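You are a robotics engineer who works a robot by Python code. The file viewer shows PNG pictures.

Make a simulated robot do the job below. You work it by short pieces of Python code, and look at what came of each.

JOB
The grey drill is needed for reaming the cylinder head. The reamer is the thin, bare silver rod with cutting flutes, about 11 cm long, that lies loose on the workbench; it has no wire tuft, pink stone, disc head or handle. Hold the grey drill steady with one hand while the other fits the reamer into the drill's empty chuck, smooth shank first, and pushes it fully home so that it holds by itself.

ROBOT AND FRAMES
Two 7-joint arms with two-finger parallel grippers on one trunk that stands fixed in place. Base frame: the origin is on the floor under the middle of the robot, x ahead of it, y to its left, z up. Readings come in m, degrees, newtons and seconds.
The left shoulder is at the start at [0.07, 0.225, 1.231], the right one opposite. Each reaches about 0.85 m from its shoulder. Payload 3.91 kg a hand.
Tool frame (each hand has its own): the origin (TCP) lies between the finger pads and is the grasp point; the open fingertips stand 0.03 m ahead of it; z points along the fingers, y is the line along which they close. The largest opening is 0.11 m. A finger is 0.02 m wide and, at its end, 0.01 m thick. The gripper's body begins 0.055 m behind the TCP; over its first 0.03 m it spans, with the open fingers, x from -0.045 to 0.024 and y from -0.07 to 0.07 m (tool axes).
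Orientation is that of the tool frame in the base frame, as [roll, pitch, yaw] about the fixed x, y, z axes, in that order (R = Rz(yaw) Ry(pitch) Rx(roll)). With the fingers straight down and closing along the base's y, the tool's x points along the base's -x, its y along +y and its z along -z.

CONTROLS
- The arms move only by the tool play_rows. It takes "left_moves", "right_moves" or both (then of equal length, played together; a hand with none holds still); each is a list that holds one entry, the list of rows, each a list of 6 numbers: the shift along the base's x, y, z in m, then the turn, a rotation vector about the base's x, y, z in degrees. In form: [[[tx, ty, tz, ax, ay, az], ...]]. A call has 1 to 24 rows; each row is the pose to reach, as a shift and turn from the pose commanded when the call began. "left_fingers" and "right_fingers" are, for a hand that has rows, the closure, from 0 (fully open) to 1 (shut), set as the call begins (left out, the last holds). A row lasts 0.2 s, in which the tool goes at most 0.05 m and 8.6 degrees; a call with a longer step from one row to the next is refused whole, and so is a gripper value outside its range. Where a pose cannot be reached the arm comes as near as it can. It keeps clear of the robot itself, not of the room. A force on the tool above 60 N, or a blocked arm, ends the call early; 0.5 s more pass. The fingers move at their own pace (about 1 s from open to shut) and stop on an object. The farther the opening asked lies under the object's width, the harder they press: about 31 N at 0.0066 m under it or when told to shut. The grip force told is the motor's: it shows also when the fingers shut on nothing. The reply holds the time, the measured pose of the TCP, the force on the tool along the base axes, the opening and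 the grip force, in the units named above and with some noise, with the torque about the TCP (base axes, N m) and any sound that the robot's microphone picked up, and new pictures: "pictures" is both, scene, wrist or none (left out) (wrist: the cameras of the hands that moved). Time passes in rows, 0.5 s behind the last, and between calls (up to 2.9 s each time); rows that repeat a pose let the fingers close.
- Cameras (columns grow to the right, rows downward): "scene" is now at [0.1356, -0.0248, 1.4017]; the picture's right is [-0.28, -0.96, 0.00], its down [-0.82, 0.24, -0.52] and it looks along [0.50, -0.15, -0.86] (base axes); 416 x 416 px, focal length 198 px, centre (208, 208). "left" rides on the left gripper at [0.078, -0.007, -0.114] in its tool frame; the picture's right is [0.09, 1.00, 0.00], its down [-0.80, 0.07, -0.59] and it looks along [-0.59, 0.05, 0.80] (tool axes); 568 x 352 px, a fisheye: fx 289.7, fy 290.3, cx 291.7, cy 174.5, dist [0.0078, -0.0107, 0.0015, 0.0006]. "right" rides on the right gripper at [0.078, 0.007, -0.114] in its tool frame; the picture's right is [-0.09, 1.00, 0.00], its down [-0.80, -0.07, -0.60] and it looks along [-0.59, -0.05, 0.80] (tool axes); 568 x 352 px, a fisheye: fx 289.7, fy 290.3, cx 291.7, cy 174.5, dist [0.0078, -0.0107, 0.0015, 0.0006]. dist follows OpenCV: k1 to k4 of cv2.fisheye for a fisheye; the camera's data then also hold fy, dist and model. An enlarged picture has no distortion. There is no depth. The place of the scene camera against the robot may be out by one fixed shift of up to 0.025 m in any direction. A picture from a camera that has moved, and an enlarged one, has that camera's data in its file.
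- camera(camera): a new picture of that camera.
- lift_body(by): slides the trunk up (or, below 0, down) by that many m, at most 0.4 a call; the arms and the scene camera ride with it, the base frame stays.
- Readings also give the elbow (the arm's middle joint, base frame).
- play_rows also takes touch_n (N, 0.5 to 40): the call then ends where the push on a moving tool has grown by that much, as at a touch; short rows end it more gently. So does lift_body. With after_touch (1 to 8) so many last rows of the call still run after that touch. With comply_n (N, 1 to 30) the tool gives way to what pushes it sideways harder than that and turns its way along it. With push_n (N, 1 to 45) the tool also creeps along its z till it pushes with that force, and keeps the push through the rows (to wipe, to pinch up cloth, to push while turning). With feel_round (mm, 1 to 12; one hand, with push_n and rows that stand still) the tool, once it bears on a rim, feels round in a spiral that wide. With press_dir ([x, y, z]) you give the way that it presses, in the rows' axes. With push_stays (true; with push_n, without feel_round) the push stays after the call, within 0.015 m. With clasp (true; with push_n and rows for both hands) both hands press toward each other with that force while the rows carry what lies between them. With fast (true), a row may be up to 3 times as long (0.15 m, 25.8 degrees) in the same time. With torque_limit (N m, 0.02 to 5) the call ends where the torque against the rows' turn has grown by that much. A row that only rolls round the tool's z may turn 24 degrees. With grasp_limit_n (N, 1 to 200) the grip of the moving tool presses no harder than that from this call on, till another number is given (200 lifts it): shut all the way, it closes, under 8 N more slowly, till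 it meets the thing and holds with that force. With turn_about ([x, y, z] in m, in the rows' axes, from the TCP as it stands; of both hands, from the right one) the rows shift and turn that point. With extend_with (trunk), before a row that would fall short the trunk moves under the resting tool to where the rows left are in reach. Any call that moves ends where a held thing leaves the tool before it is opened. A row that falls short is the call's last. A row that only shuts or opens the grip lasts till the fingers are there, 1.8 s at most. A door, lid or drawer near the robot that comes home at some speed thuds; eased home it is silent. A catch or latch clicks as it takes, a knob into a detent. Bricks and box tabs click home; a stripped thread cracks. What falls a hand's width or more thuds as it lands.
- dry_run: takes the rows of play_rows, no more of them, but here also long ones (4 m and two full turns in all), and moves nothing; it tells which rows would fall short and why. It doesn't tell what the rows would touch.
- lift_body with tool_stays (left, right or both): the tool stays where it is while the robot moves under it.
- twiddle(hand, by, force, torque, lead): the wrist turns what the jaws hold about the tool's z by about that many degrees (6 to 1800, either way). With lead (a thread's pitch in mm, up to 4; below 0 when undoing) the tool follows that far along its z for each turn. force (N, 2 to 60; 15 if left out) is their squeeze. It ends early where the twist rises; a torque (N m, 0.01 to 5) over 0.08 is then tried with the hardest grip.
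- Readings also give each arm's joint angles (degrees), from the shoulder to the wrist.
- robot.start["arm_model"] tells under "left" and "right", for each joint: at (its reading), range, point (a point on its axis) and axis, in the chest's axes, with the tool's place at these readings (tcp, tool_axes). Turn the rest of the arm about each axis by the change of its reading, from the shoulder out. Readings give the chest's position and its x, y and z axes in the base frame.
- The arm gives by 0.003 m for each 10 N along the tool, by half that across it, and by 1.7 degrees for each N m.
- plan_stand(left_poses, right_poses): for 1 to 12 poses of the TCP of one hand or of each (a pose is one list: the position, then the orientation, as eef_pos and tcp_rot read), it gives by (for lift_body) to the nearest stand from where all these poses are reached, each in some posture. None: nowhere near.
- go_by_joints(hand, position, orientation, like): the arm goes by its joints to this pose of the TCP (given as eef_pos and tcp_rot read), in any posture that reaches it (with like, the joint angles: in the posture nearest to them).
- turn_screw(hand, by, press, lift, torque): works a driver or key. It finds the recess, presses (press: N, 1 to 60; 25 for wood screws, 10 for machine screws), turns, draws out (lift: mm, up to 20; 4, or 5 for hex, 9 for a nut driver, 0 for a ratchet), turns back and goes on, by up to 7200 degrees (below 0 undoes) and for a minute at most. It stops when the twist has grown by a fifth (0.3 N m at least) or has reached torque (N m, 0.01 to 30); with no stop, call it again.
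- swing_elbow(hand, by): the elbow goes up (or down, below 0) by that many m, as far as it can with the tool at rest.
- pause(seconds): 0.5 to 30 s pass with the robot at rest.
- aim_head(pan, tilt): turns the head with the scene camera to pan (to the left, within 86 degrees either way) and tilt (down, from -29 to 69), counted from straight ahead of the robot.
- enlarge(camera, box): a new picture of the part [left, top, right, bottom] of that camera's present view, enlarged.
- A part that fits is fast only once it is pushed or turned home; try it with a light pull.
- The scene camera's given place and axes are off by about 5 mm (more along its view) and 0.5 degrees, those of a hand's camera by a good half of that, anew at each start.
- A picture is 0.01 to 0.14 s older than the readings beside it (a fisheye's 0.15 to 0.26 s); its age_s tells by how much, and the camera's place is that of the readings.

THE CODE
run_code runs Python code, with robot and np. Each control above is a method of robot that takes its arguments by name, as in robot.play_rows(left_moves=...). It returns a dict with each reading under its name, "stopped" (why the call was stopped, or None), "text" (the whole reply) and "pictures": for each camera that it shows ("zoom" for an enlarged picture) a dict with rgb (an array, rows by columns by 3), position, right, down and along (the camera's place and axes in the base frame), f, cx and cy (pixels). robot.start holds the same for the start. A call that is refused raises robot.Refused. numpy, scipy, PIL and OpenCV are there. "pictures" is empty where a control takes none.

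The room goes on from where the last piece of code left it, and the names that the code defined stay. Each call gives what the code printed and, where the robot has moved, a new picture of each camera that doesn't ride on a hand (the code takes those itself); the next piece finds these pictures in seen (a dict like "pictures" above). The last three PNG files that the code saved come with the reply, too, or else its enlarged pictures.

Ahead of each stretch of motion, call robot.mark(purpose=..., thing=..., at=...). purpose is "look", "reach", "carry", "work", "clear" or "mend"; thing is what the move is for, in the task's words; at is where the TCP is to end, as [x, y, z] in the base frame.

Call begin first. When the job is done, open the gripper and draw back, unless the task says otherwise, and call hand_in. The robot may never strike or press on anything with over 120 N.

Request:
begin()

```text
The code runs in /workdir/runs/start0.
t: 0.0
left_eef_pos: [0.4961, 0.0803, 1.082]
left_tcp_rot: [179.9, 0.0, -180.0]
left_ft_force: [-0.8, -0.2, -0.9]
left_torque: [0.02, 0.0, 0.02]
left_opening: 0.11
left_grip_force: 0.0
left_joint angles: [118.2, 22.0, -106.5, 92.3, -83.7, 25.6, 157.9]
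left_elbow: [0.324, 0.3202, 1.3593]
right_eef_pos: [0.4214, -0.2514, 1.0393]
right_tcp_rot: [180.0, -0.1, 179.8]
right_ft_force: [0.4, 0.2, 0.0]
right_torque: [-0.02, 0.0, 0.01]
right_opening: 0.11
right_grip_force: 0.1
right_joint angles: [-38.5, 131.3, 41.5, 119.9, -69.2, 24.0, 151.7]
right_elbow: [0.2133, -0.4407, 1.3821]
trunk travel left (down, up): [-0.726, 0.214]
chest position: [0.0045, -0.0005, 1.2296]
chest axes: [[1.0, -0.0002, -0.0041], [0.0002, 1.0, 0.0008], [0.0041, -0.0008, 1.0]]
head pan, tilt: [-16.5, 58.6]
at 0 s; pictures: scene
```

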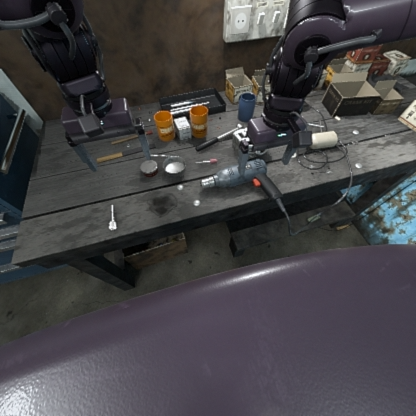

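```python
from PIL import Image
import json
s=robot.start
print(s.keys())
print({k:v for k,v in s['pictures']['scene'].items() if k!='rgb'})
print(s['arm_model'])
def sv(p,n):
    Image.fromarray(p['rgb']).save(n)
z1=robot.enlarge(camera='scene',box=[80,100,230,250])['pictures']['zoom']; sv(z1,'a.png')
z2=robot.enlarge(camera='scene',box=[180,115,310,245])['pictures']['zoom']; sv(z2,'b.png')
print({k:v for k,v in z1.items() if k!='rgb'}, z1['rgb'].shape)
L0=robot.camera(camera='left')['pictures']['left']; R0=robot.camera(camera='right')['pictures']['right']
Image.fromarray(np.vstack([L0['rgb'],R0['rgb']])).resize((1136,1408),Image.LANCZOS).save('c.png')
print({k:v for k,v in L0.items() if k!='rgb'})
```

```text
dict_keys(['stopped', 'text', 't', 'left_eef_pos', 'left_tcp_rot', 'left_ft_force', 'left_torque', 'left_opening', 'left_grip_force', 'left_joint angles', 'left_elbow', 'right_eef_pos', 'right_tcp_rot', 'right_ft_force', 'right_torque', 'right_opening', 'right_grip_force', 'right_joint angles', 'right_elbow', 'trunk travel left (down, up)', 'chest position', 'chest axes', 'head pan, tilt', 'pictures', 'arm_model'])
{'position': array([ 0.1356, -0.0248,  1.4017]), 'right': array([-2.839e-01, -9.589e-01,  4.000e-04]), 'down': array([-0.8202,  0.2427, -0.5181]), 'along': array([ 0.4967, -0.1474, -0.8553]), 'f': 197.9, 'cx': 208.0, 'cy': 208.0, 'age_s': 0.039}
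{'left': {'at': [118.21, 22.01, -106.46, 92.25, -83.73, 25.6, 157.87], 'range': [[-66.0, 170.0], [-23.0, 147.0], [-147.0, 147.0], [2.0, 144.0], [-84.0, 84.0], [-115.0, 115.0], [-172.0, 172.0]], 'point': [[0.0649, 0.156, 0.0003], [0.0649, 0.226, 0.0003], [0.1383, 0.2598, 0.04], [0.3185, 0.3208, 0.1311], [0.4545, 0.0702, 0.1129], [0.485, 0.0823, 0.0455], [0.4854, 0.0823, -0.0095]], 'axis': [[0.0, -1.0, 0.0008], [-0.4763, 0.0007, 0.8793], [-0.8152, -0.3751, -0.4413], [0.3634, 0.262, -0.894], [-0.8323, -0.3399, -0.4379], [-0.3764, 0.9265, -0.0036], [-0.0074, 0.0009, 1.0]], 'slides': [False, False, False, False, False, False, False], 'tcp': [0.4864, 0.0821, -0.1445], 'tool_axes': [[-1.0, 0.0003, -0.0074], [0.0003, 1.0, -0.0009], [0.0074, -0.0009, -1.0]]}, 'right': {'at': [-38.45, 131.26, 41.49, 119.9, -69.16, 24.03, 151.69], 'range': [[-66.0, 170.0], [-23.0, 147.0], [-147.0, 147.0], [2.0, 144.0], [-84.0, 84.0], [-115.0, 115.0], [-172.0, 172.0]], 'point': [[0.0649, -0.154, 0.0006], [0.0649, -0.224, 0.0007], [0.1017, -0.2916, 0.0473], [0.2053, -0.4406, 0.1549], [0.3848, -0.2346, 0.0715], [0.4122, -0.2492, 0.0032], [0.4126, -0.2492, -0.0518]], 'axis': [[0.0, -1.0, 0.0008], [-0.7857, 0.0005, 0.6186], [0.408, -0.7512, 0.5188], [-0.1722, 0.4948, 0.8518], [0.8007, -0.4334, 0.4136], [0.475, 0.88, 0.0026], [0.0073, -0.001, -1.0]], 'slides': [False, False, False, False, False, False, False], 'tcp': [0.4136, -0.2494, -0.1868], 'tool_axes': [[-1.0, 0.0009, -0.0073], [0.0009, 1.0, -0.001], [0.0073, -0.001, -1.0]]}}
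{'position': array([ 0.1356, -0.0248,  1.4017]), 'right': array([-2.839e-01, -9.589e-01,  4.000e-04]), 'down': array([-0.8202,  0.2427, -0.5181]), 'along': array([ 0.4967, -0.1474, -0.8553]), 'f': 549.0, 'cx': 355.0, 'cy': 299.5, 'age_s': 0.039} (416, 416, 3)
{'position': array([0.4168, 0.0722, 1.196 ]), 'right': array([-0.0866,  0.9963,  0.0019]), 'down': array([0.8016, 0.0685, 0.594 ]), 'along': array([ 0.5916,  0.053 , -0.8045]), 'f': 289.7, 'cx': 291.7, 'cy': 174.5, 'fy': 290.3, 'dist': array([ 0.0078, -0.0107,  0.0015,  0.0006]), 'model': 'fisheye', 'age_s': 0.188}
at 0 s; pictures: a.png, b.png, c.png
```

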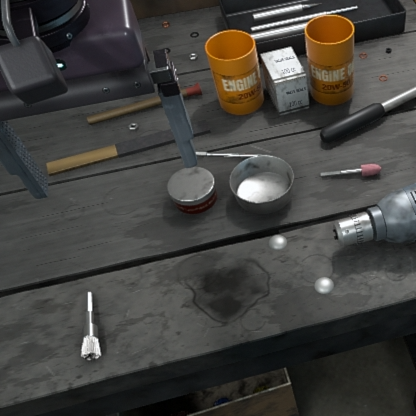

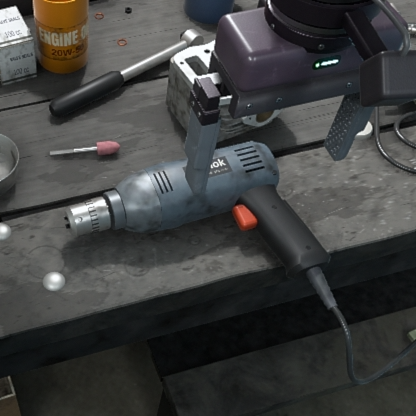

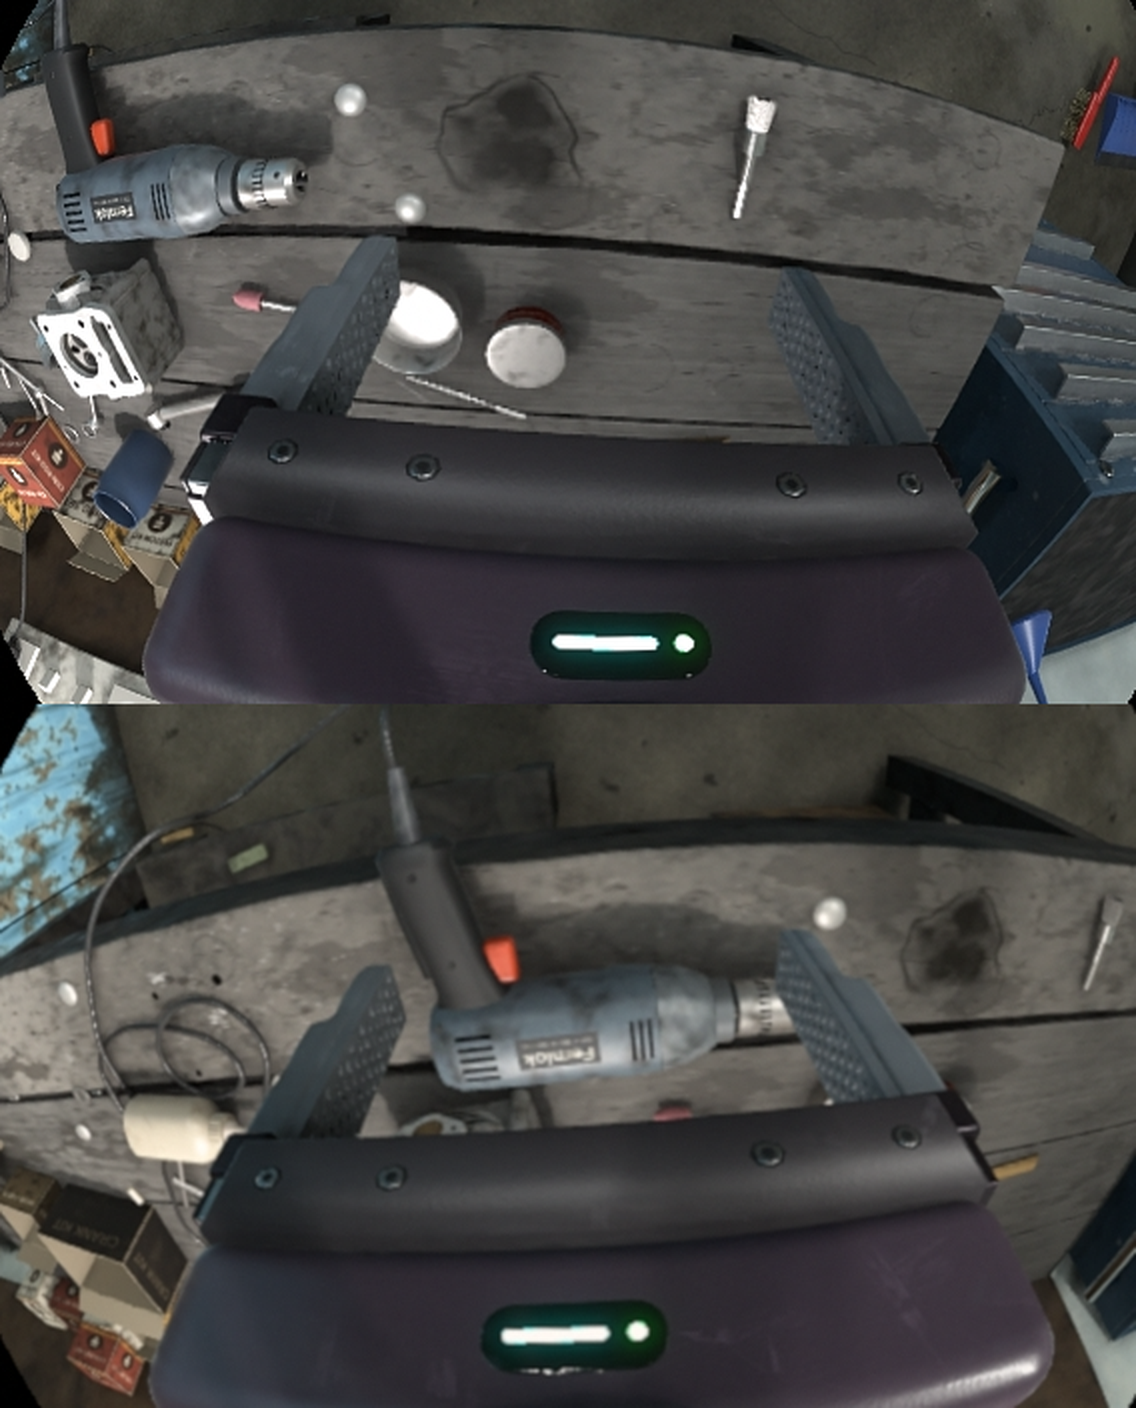

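```python
def zoom(cam,box):
    return robot.enlarge(camera=cam,box=box)['pictures']['zoom']
def info(p): print({k:v for k,v in p.items() if k!='rgb'}, p['rgb'].shape)
def up(p,k=2): 
    im=Image.fromarray(p['rgb']); return im.resize((im.width*k,im.height*k),Image.BICUBIC)
zs_r=zoom('scene',[132,130,192,190]); zl_r=zoom('left',[170,160,290,234]); 
up(zs_r).save('a.png'); up(zl_r).save('b.png'); info(zs_r); info(zl_r)
zs_t=zoom('scene',[155,75,230,150]); up(zs_t).save('c.png')
```

```text
{'position': array([ 0.1356, -0.0248,  1.4017]), 'right': array([-2.839e-01, -9.589e-01,  4.000e-04]), 'down': array([-0.8202,  0.2427, -0.5181]), 'along': array([ 0.4967, -0.1474, -0.8553]), 'f': 1372.4, 'cx': 526.9, 'cy': 540.8, 'age_s': 0.039} (416, 416, 3)
{'position': array([0.4168, 0.0722, 1.196 ]), 'right': array([-0.0866,  0.9963,  0.0019]), 'down': array([0.8016, 0.0685, 0.594 ]), 'along': array([ 0.5916,  0.053 , -0.8045]), 'f': 1269.6, 'cx': 575.3, 'cy': 177.1, 'age_s': 0.188} (568, 568, 3)
at 0 s; pictures: a.png, b.png, c.png
```

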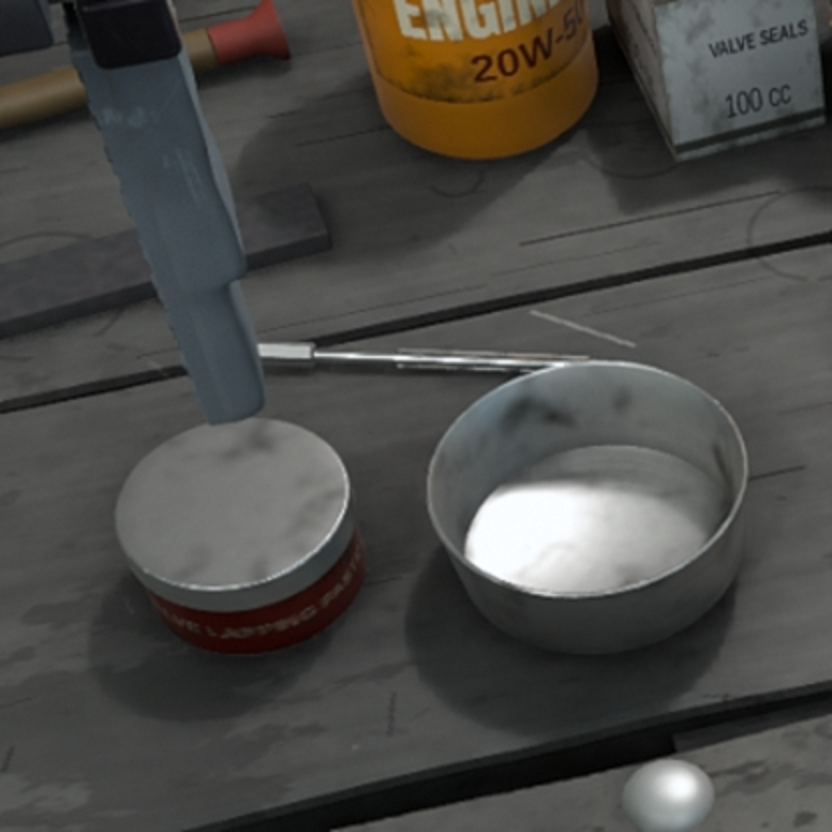

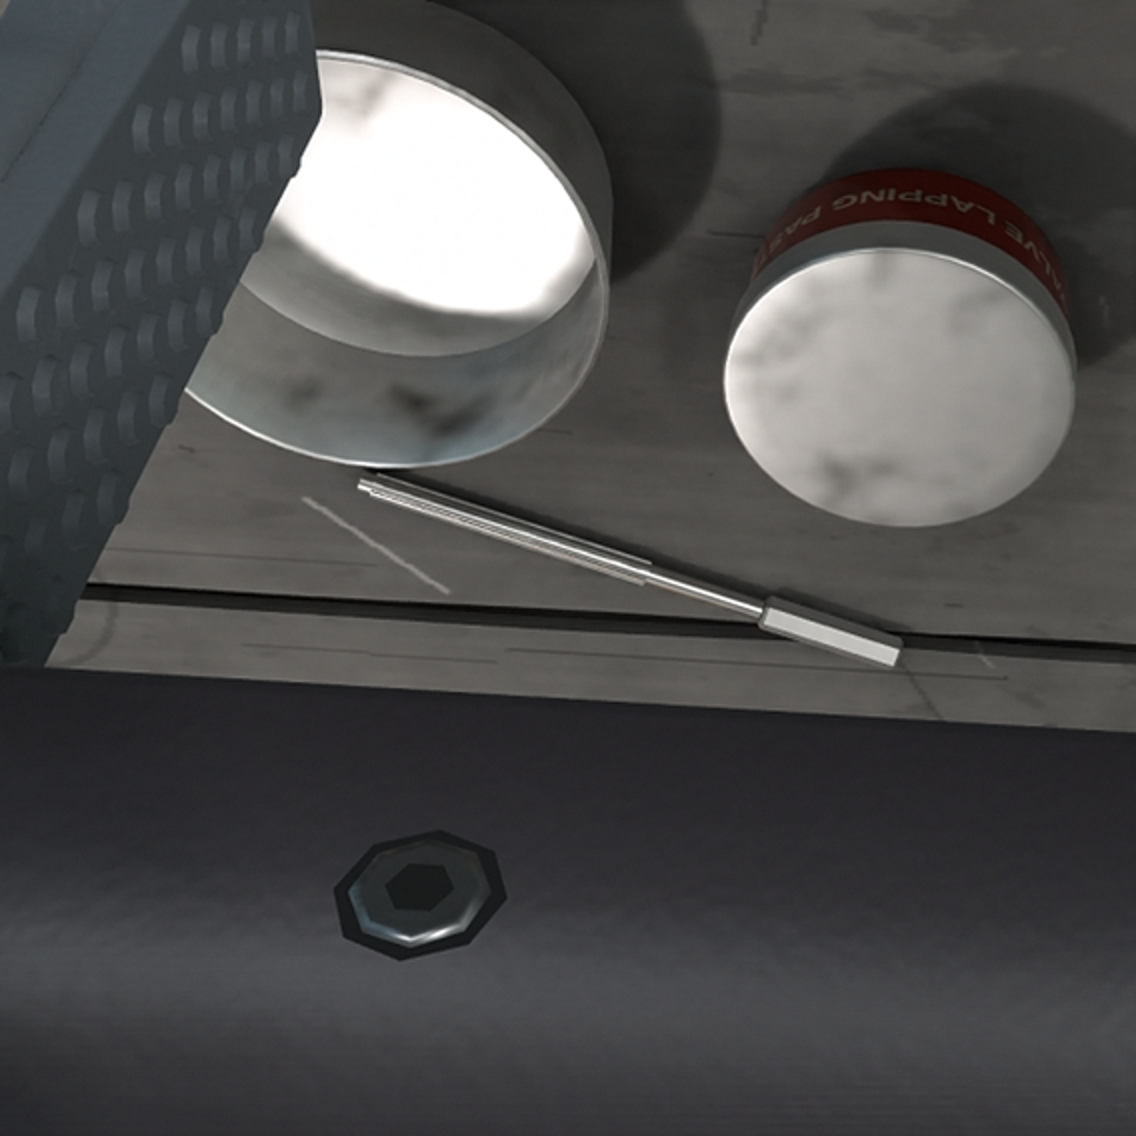

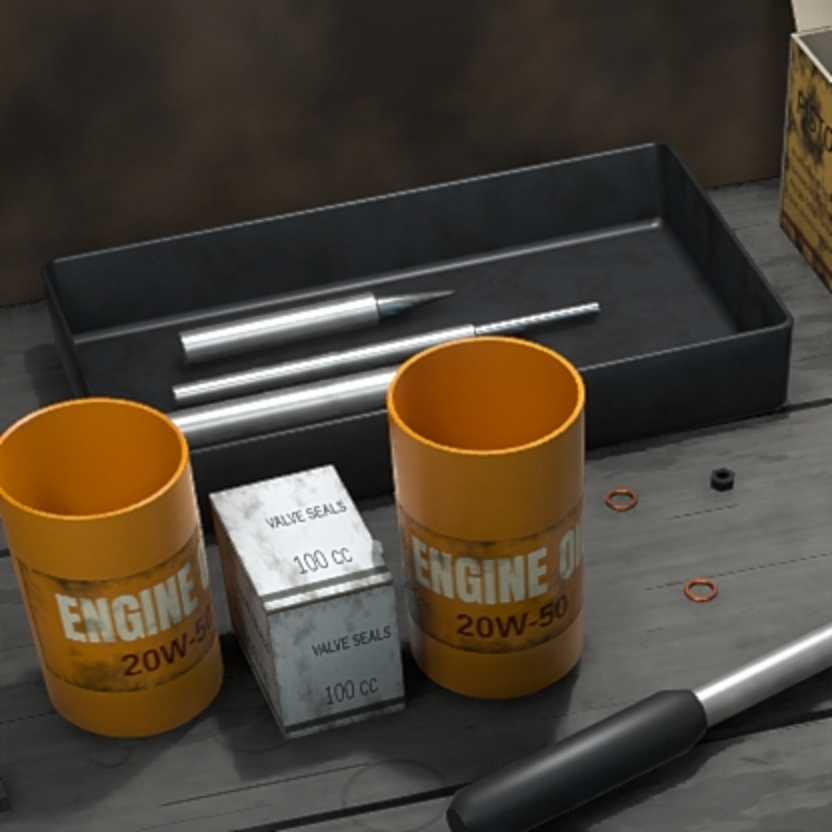

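```python
zl_c=zoom('left',[105,58,165,118]); up(zl_c).save('a.png'); info(zl_c)
zr_d=zoom('right',[190,40,420,270]); up(zr_d).save('b.png'); info(zr_d)
zs_c=zoom('scene',[175,160,230,215]); up(zs_c).save('c.png'); info(zs_c)
```

```text
{'position': array([0.4168, 0.0722, 1.196 ]), 'right': array([-0.0866,  0.9963,  0.0019]), 'down': array([0.8016, 0.0685, 0.594 ]), 'along': array([ 0.5916,  0.053 , -0.8045]), 'f': 1717.7, 'cx': 1381.1, 'cy': 894.8, 'age_s': 0.188} (568, 568, 3)
{'position': array([ 0.3438, -0.2442,  1.1541]), 'right': array([0.0893, 0.996 , 0.0015]), 'down': array([ 0.8011, -0.0728,  0.594 ]), 'along': array([ 0.5917, -0.052 , -0.8045]), 'f': 623.8, 'cx': 246.9, 'cy': 337.5, 'age_s': 0.245} (568, 568, 3)
{'position': array([ 0.1356, -0.0248,  1.4017]), 'right': array([-2.839e-01, -9.589e-01,  4.000e-04]), 'down': array([-0.8202,  0.2427, -0.5181]), 'along': array([ 0.4967, -0.1474, -0.8553]), 'f': 1497.1, 'cx': 249.6, 'cy': 363.1, 'age_s': 0.039} (416, 416, 3)
at 0 s; pictures: a.png, b.png, c.png
```

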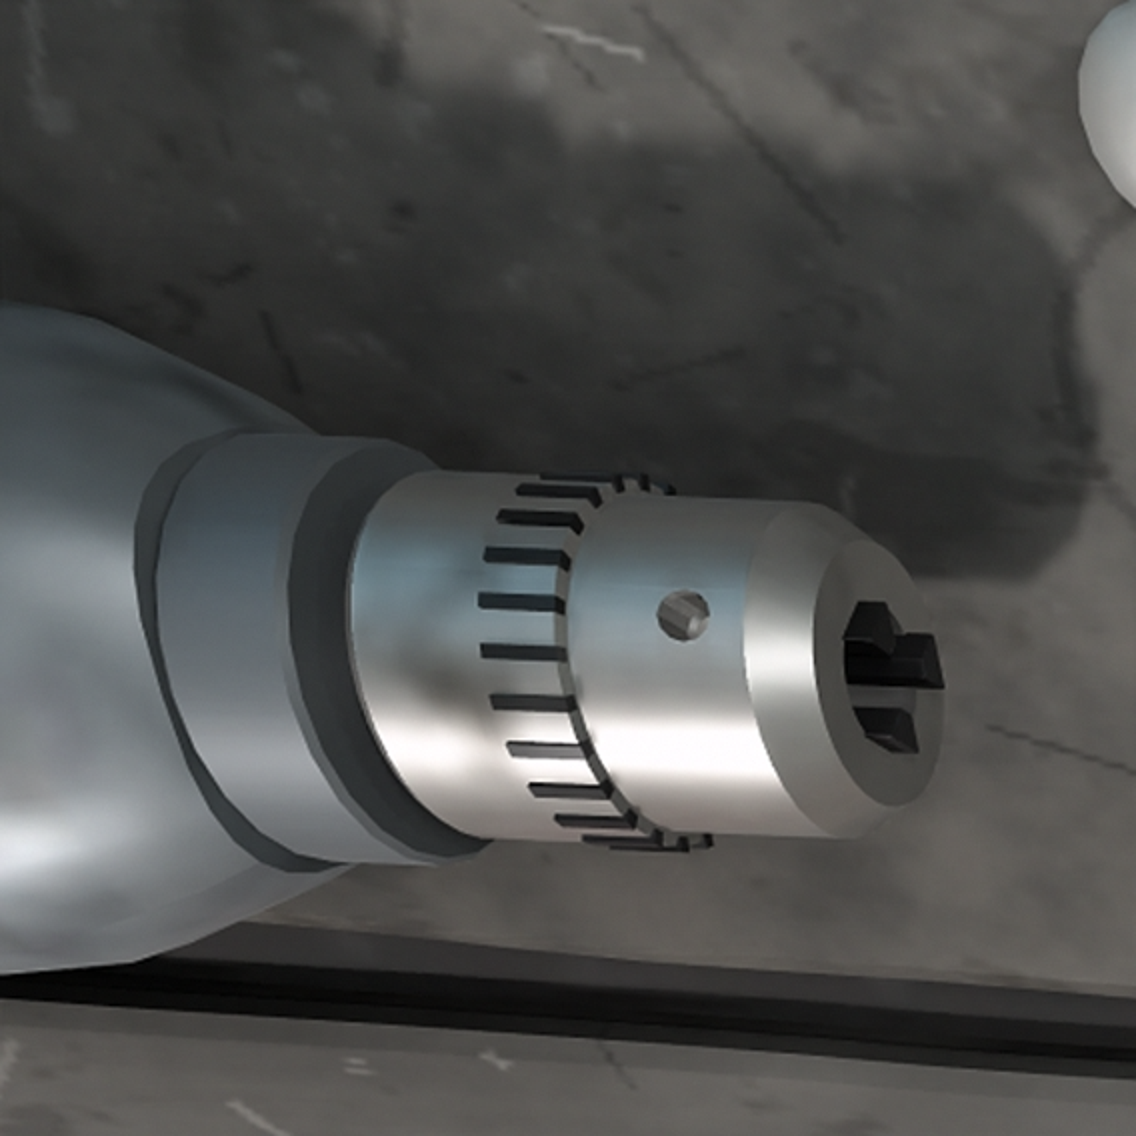

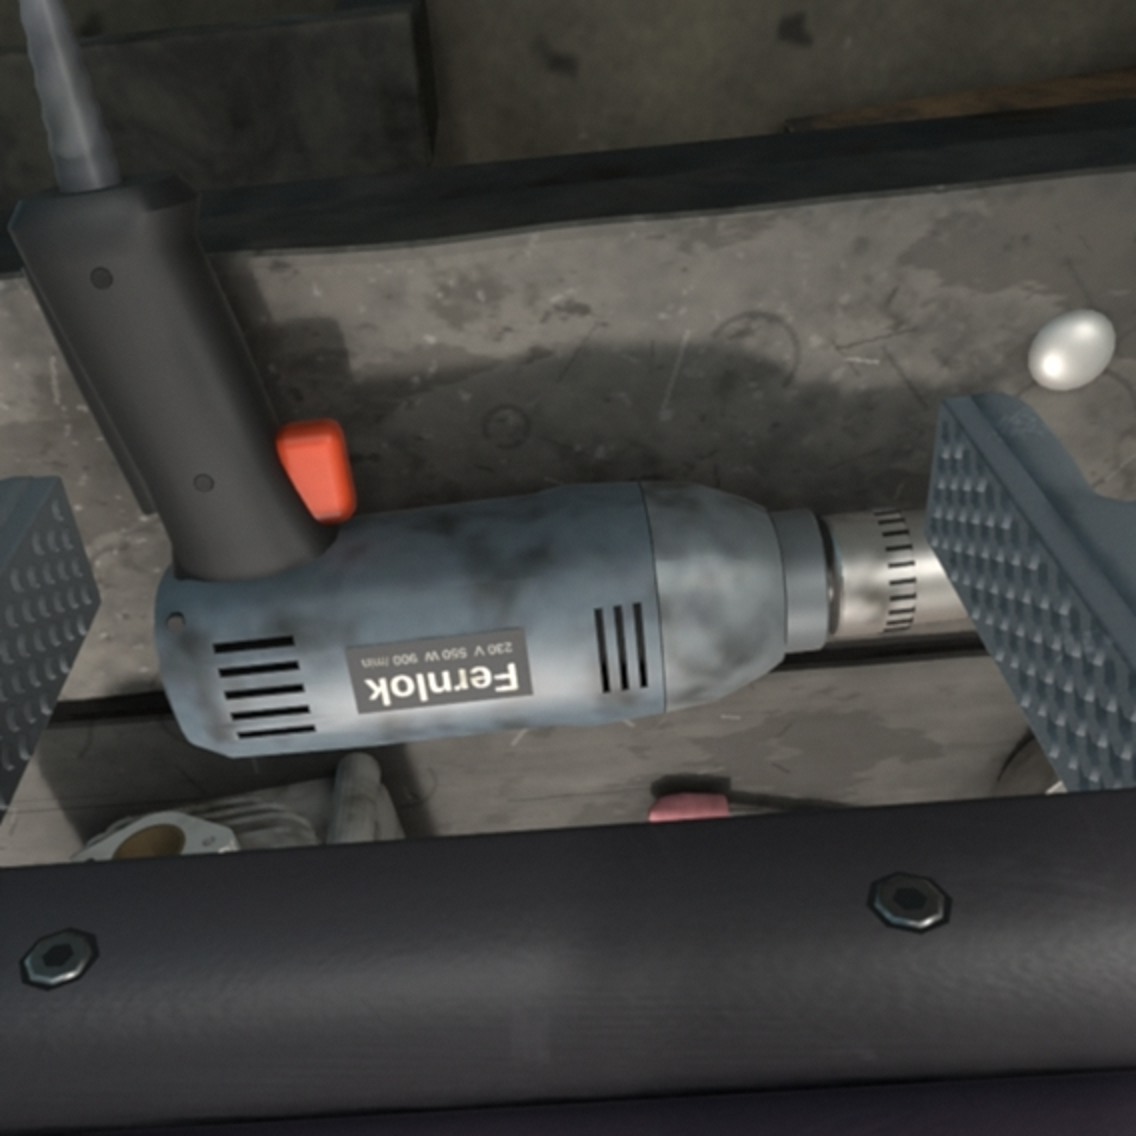

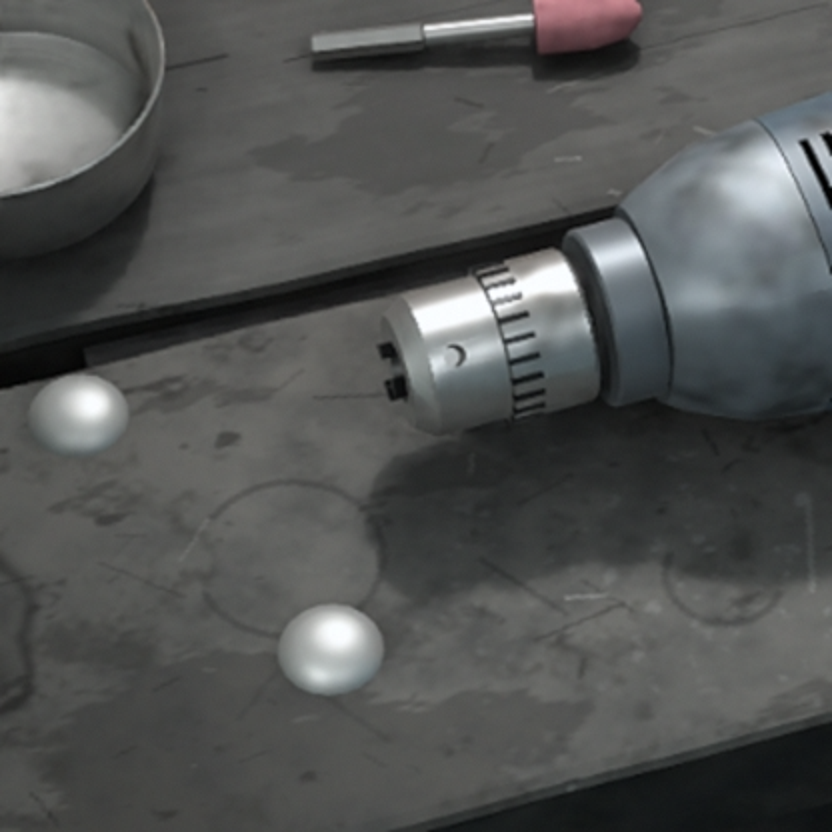

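```python
import cv2
from scipy.spatial.transform import Rotation as Rot
def ray(p,u,v):
    if p.get('model')=='fisheye':
        K=np.array([[p['f'],0,p['cx']],[0,p['fy'],p['cy']],[0,0,1]])
        x,y=cv2.fisheye.undistortPoints(np.array([[[u,v]]],float),K,np.array(p['dist']))[0,0]
    else:
        x=(u-p['cx'])/p['f']; y=(v-p['cy'])/p['f']
    d=x*np.array(p['right'])+y*np.array(p['down'])+np.array(p['along'])
    return np.array(p['position']),d/np.linalg.norm(d)
def proj(p,X):
    X=np.atleast_2d(X)-p['position']
    c=np.stack([X@p['right'],X@p['down'],X@p['along']],1)
    if p.get('model')=='fisheye':
        r=np.hypot(c[:,0],c[:,1]); th=np.arctan2(r,c[:,2]); k=p['dist']
        td=th*(1+k[0]*th**2+k[1]*th**4+k[2]*th**6+k[3]*th**8)
        return np.stack([p['cx']+p['f']*td*c[:,0]/r,p['cy']+p['fy']*td*c[:,1]/r],1)
    return np.stack([p['cx']+p['f']*c[:,0]/c[:,2],p['cy']+p['f']*c[:,1]/c[:,2]],1)
def tri(*rs):
    A=np.zeros((3,3));b=np.zeros(3)
    for o,d in rs:
        M=np.eye(3)-np.outer(d,d);A+=M;b+=M@o
    X=np.linalg.solve(A,b)
    return X,[round(1000*np.linalg.norm(np.cross(X-o,d)),1) for o,d in rs]
def onz(r,z): o,d=r; return o+d*(z-o[2])/d[2]
np.set_printoptions(precision=4,suppress=True)
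r2=lambda p,u,v: ray(p,u/2,v/2)
print('ballA LR',tri(ray(L0,175,50),r2(zr_d,1072,349)))
print('ballA LS',tri(ray(L0,175,50),r2(zs_c,331,649)))
print('ballA RS',tri(r2(zr_d,1072,349),r2(zs_c,331,649)))
print('ballB LS',tri(ray(L0,205,104),r2(zs_c,79,413)))
print('keyhole LS',tri(r2(zl_c,684,615),r2(zs_c,456,355)))
print('hex step',tri(r2(zl_r,765,612),r2(zs_r,314,354)))
print('flute start',tri(r2(zl_r,647,573),r2(zs_r,398,358)))
print('brush end',tri(r2(L0,737,217),r2(R0,1087,990-704)))
print('trigger',tri(r2(L0,103,137),r2(R0,501,958-704)))
zl_d=zoom('left',[10,10,190,190]); up(zl_d).save('a.png'); info(zl_d)
zl_w=zoom('left',[130,10,310,190]); up(zl_w).save('b.png'); info(zl_w)
zr_w=zoom('right',[380,60,520,200]); up(zr_w).save('c.png'); info(zr_w)
```

```text
ballA LR (array([ 0.5031, -0.0853,  0.798 ]), [np.float64(1.8), np.float64(1.8)])
ballA LS (array([ 0.5075, -0.0895,  0.8061]), [np.float64(7.4), np.float64(7.4)])
ballA RS (array([ 0.4949, -0.0944,  0.825 ]), [np.float64(5.5), np.float64(5.5)])
ballB LS (array([ 0.5903, -0.0473,  0.8077]), [np.float64(7.7), np.float64(7.7)])
keyhole LS (array([ 0.5512, -0.1341,  0.8458]), [np.float64(7.9), np.float64(7.9)])
hex step (array([0.7948, 0.0184, 0.7948]), [np.float64(7.3), np.float64(7.3)])
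flute start (array([ 0.7859, -0.0062,  0.7947]), [np.float64(7.2), np.float64(7.2)])
brush end (array([0.5706, 0.2007, 0.8076]), [np.float64(1.5), np.float64(1.5)])
trigger (array([ 0.5098, -0.3125,  0.8212]), [np.float64(1.7), np.float64(1.7)])
{'position': array([0.4168, 0.0722, 1.196 ]), 'right': array([-0.0866,  0.9963,  0.0019]), 'down': array([0.8016, 0.0685, 0.594 ]), 'along': array([ 0.5916,  0.053 , -0.8045]), 'f': 255.2, 'cx': 547.2, 'cy': 547.2, 'age_s': 0.188} (568, 568, 3)
{'position': array([0.4168, 0.0722, 1.196 ]), 'right': array([-0.0866,  0.9963,  0.0019]), 'down': array([0.8016, 0.0685, 0.594 ]), 'along': array([ 0.5916,  0.053 , -0.8045]), 'f': 722.9, 'cx': 516.5, 'cy': 524.5, 'age_s': 0.188} (568, 568, 3)
{'position': array([ 0.3438, -0.2442,  1.1541]), 'right': array([0.0893, 0.996 , 0.0015]), 'down': array([ 0.8011, -0.0728,  0.594 ]), 'along': array([ 0.5917, -0.052 , -0.8045]), 'f': 739.4, 'cx': -233.4, 'cy': 442.9, 'age_s': 0.245} (568, 568, 3)
at 0 s; pictures: a.png, b.png, c.png
```

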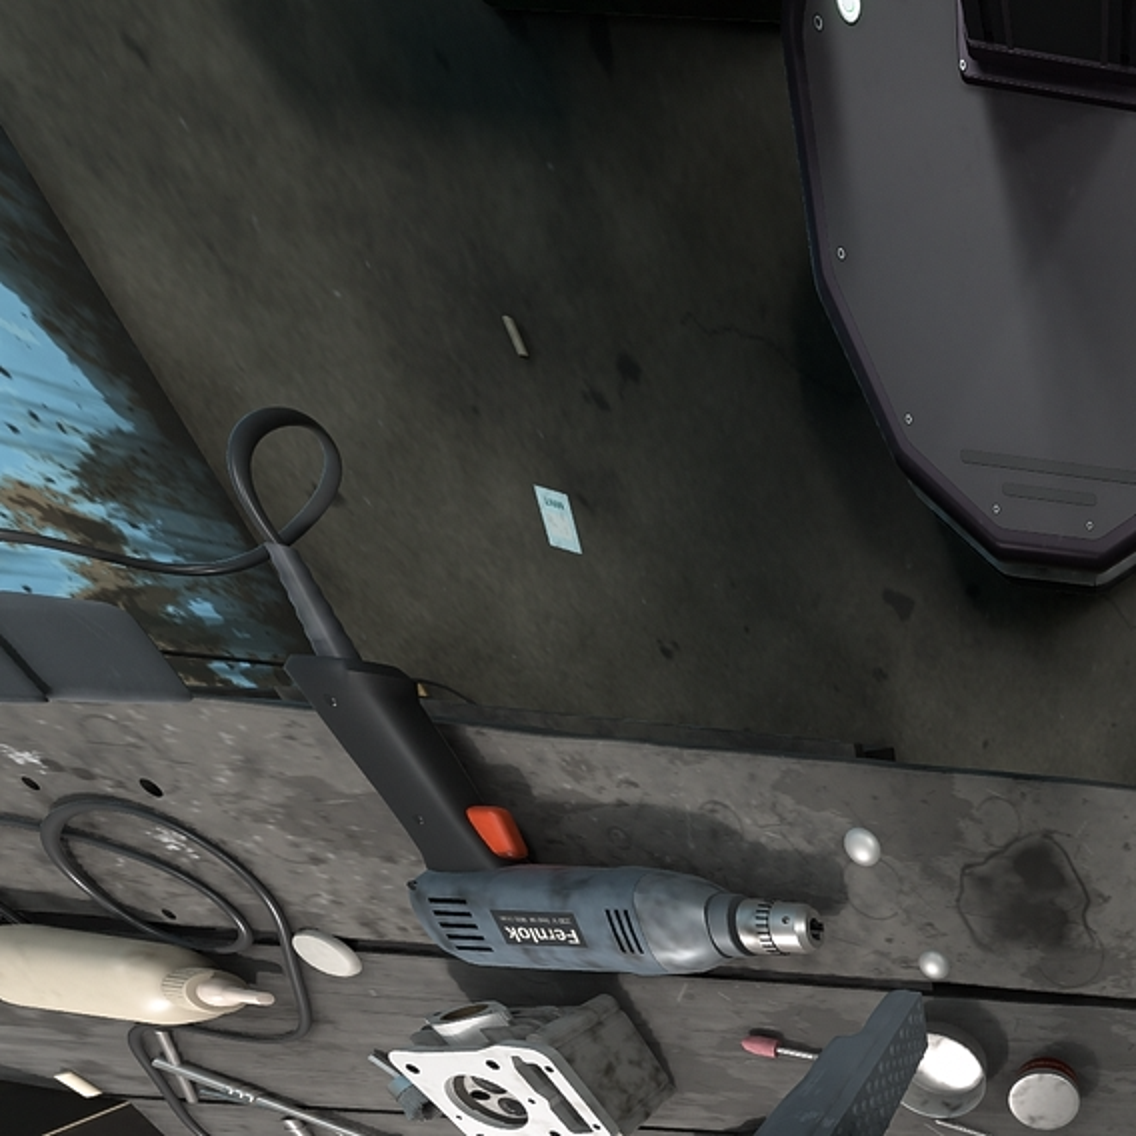

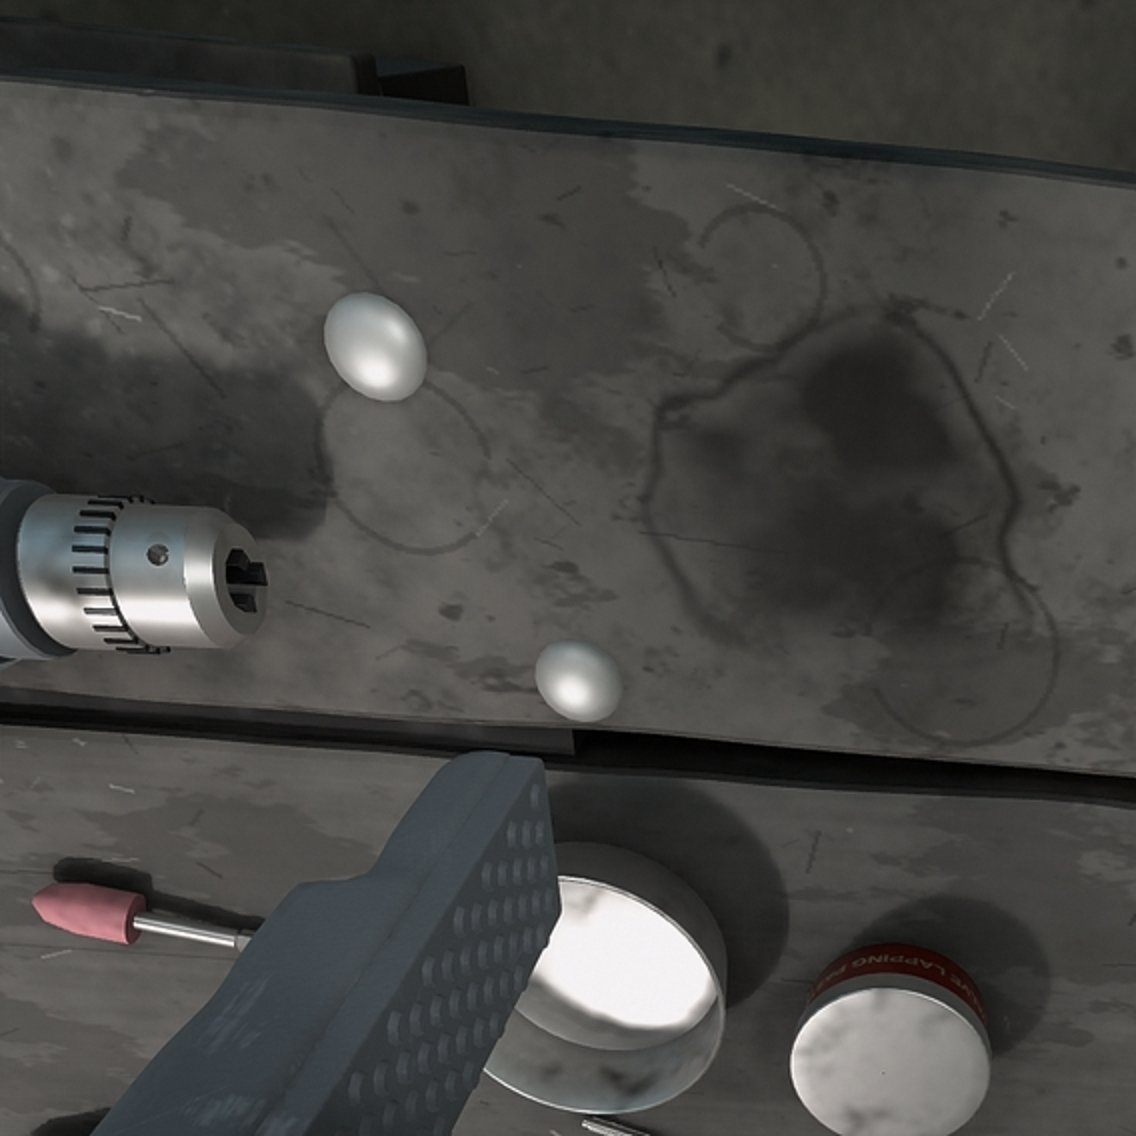

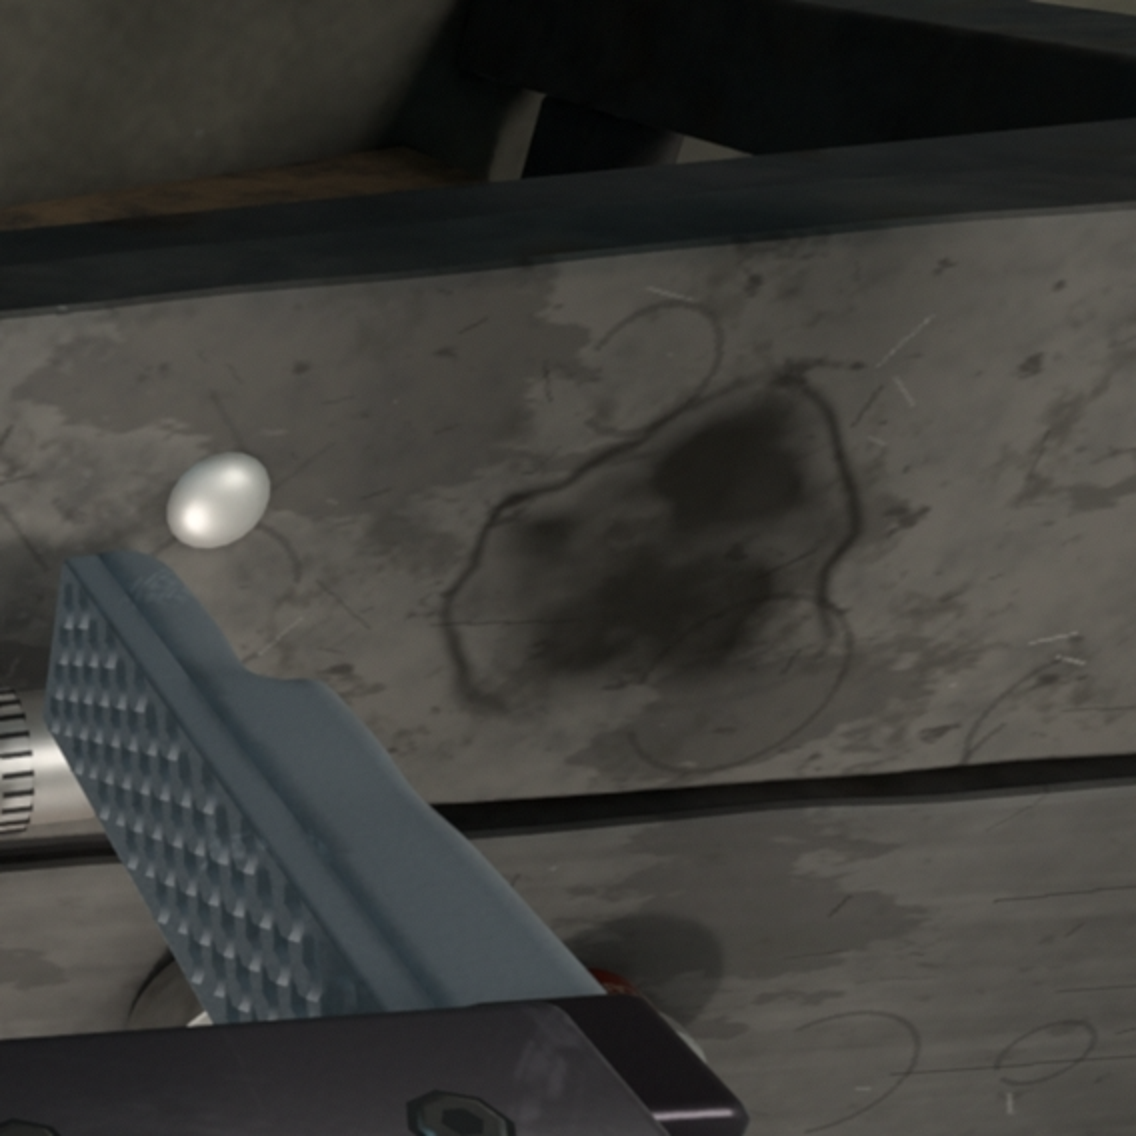

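```python
def zoom_at(cam,P,X,half):
    uv=proj(P,X)[0]; W=P['rgb'].shape[1]; H=P['rgb'].shape[0]
    u=int(np.clip(round(uv[0]),half,W-half)); v=int(np.clip(round(uv[1]),half,H-half))
    return zoom(cam,[u-half,v-half,u+half,v+half])
S0=s['pictures']['scene']
tiles={'scene':[],'left':[],'right':[]}
for u in range(60,340,55):
    for v in (120,170,215):
        tiles['scene'].append(zoom('scene',[u,v-10,u+64,v+54]))
for u in range(30,450,70):
    for v in (15,85,150):
        tiles['left'].append(zoom('left',[u,v,u+80,v+80]))
for u in range(60,500,70):
    for v in (60,130):
        tiles['right'].append(zoom('right',[u,v,u+80,v+80]))
res=0.0005
xs=np.arange(0.95,0.40,-res); ys=np.arange(0.35,-0.60,-res)
GX,GY=np.meshgrid(xs,ys,indexing='ij')
def ortho(ts,z):
    G=np.stack([GX.ravel(),GY.ravel(),np.full(GX.size,z)],1)
    out=np.zeros(GX.shape+(3,),np.uint8); best=np.full(GX.shape,1e9)
    for p in ts:
        uv=proj(p,G).reshape(GX.shape+(2,)).astype(np.float32); n=p['rgb'].shape[0]
        d=np.abs(uv-n/2).max(2)/(n/2); m=(d<0.99)&(d<best)
        im=cv2.remap(p['rgb'],uv[...,0]-0.5,uv[...,1]-0.5,cv2.INTER_LINEAR)
        out[m]=im[m]; best[m]=d[m]
    return out
O={k:ortho(v,0.80) for k,v in tiles.items()}
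for k,n in zip(O,'abc'): Image.fromarray(O[k]).save(n+'.png')
```

```text
at 0 s; pictures: a.png, b.png, c.png
```

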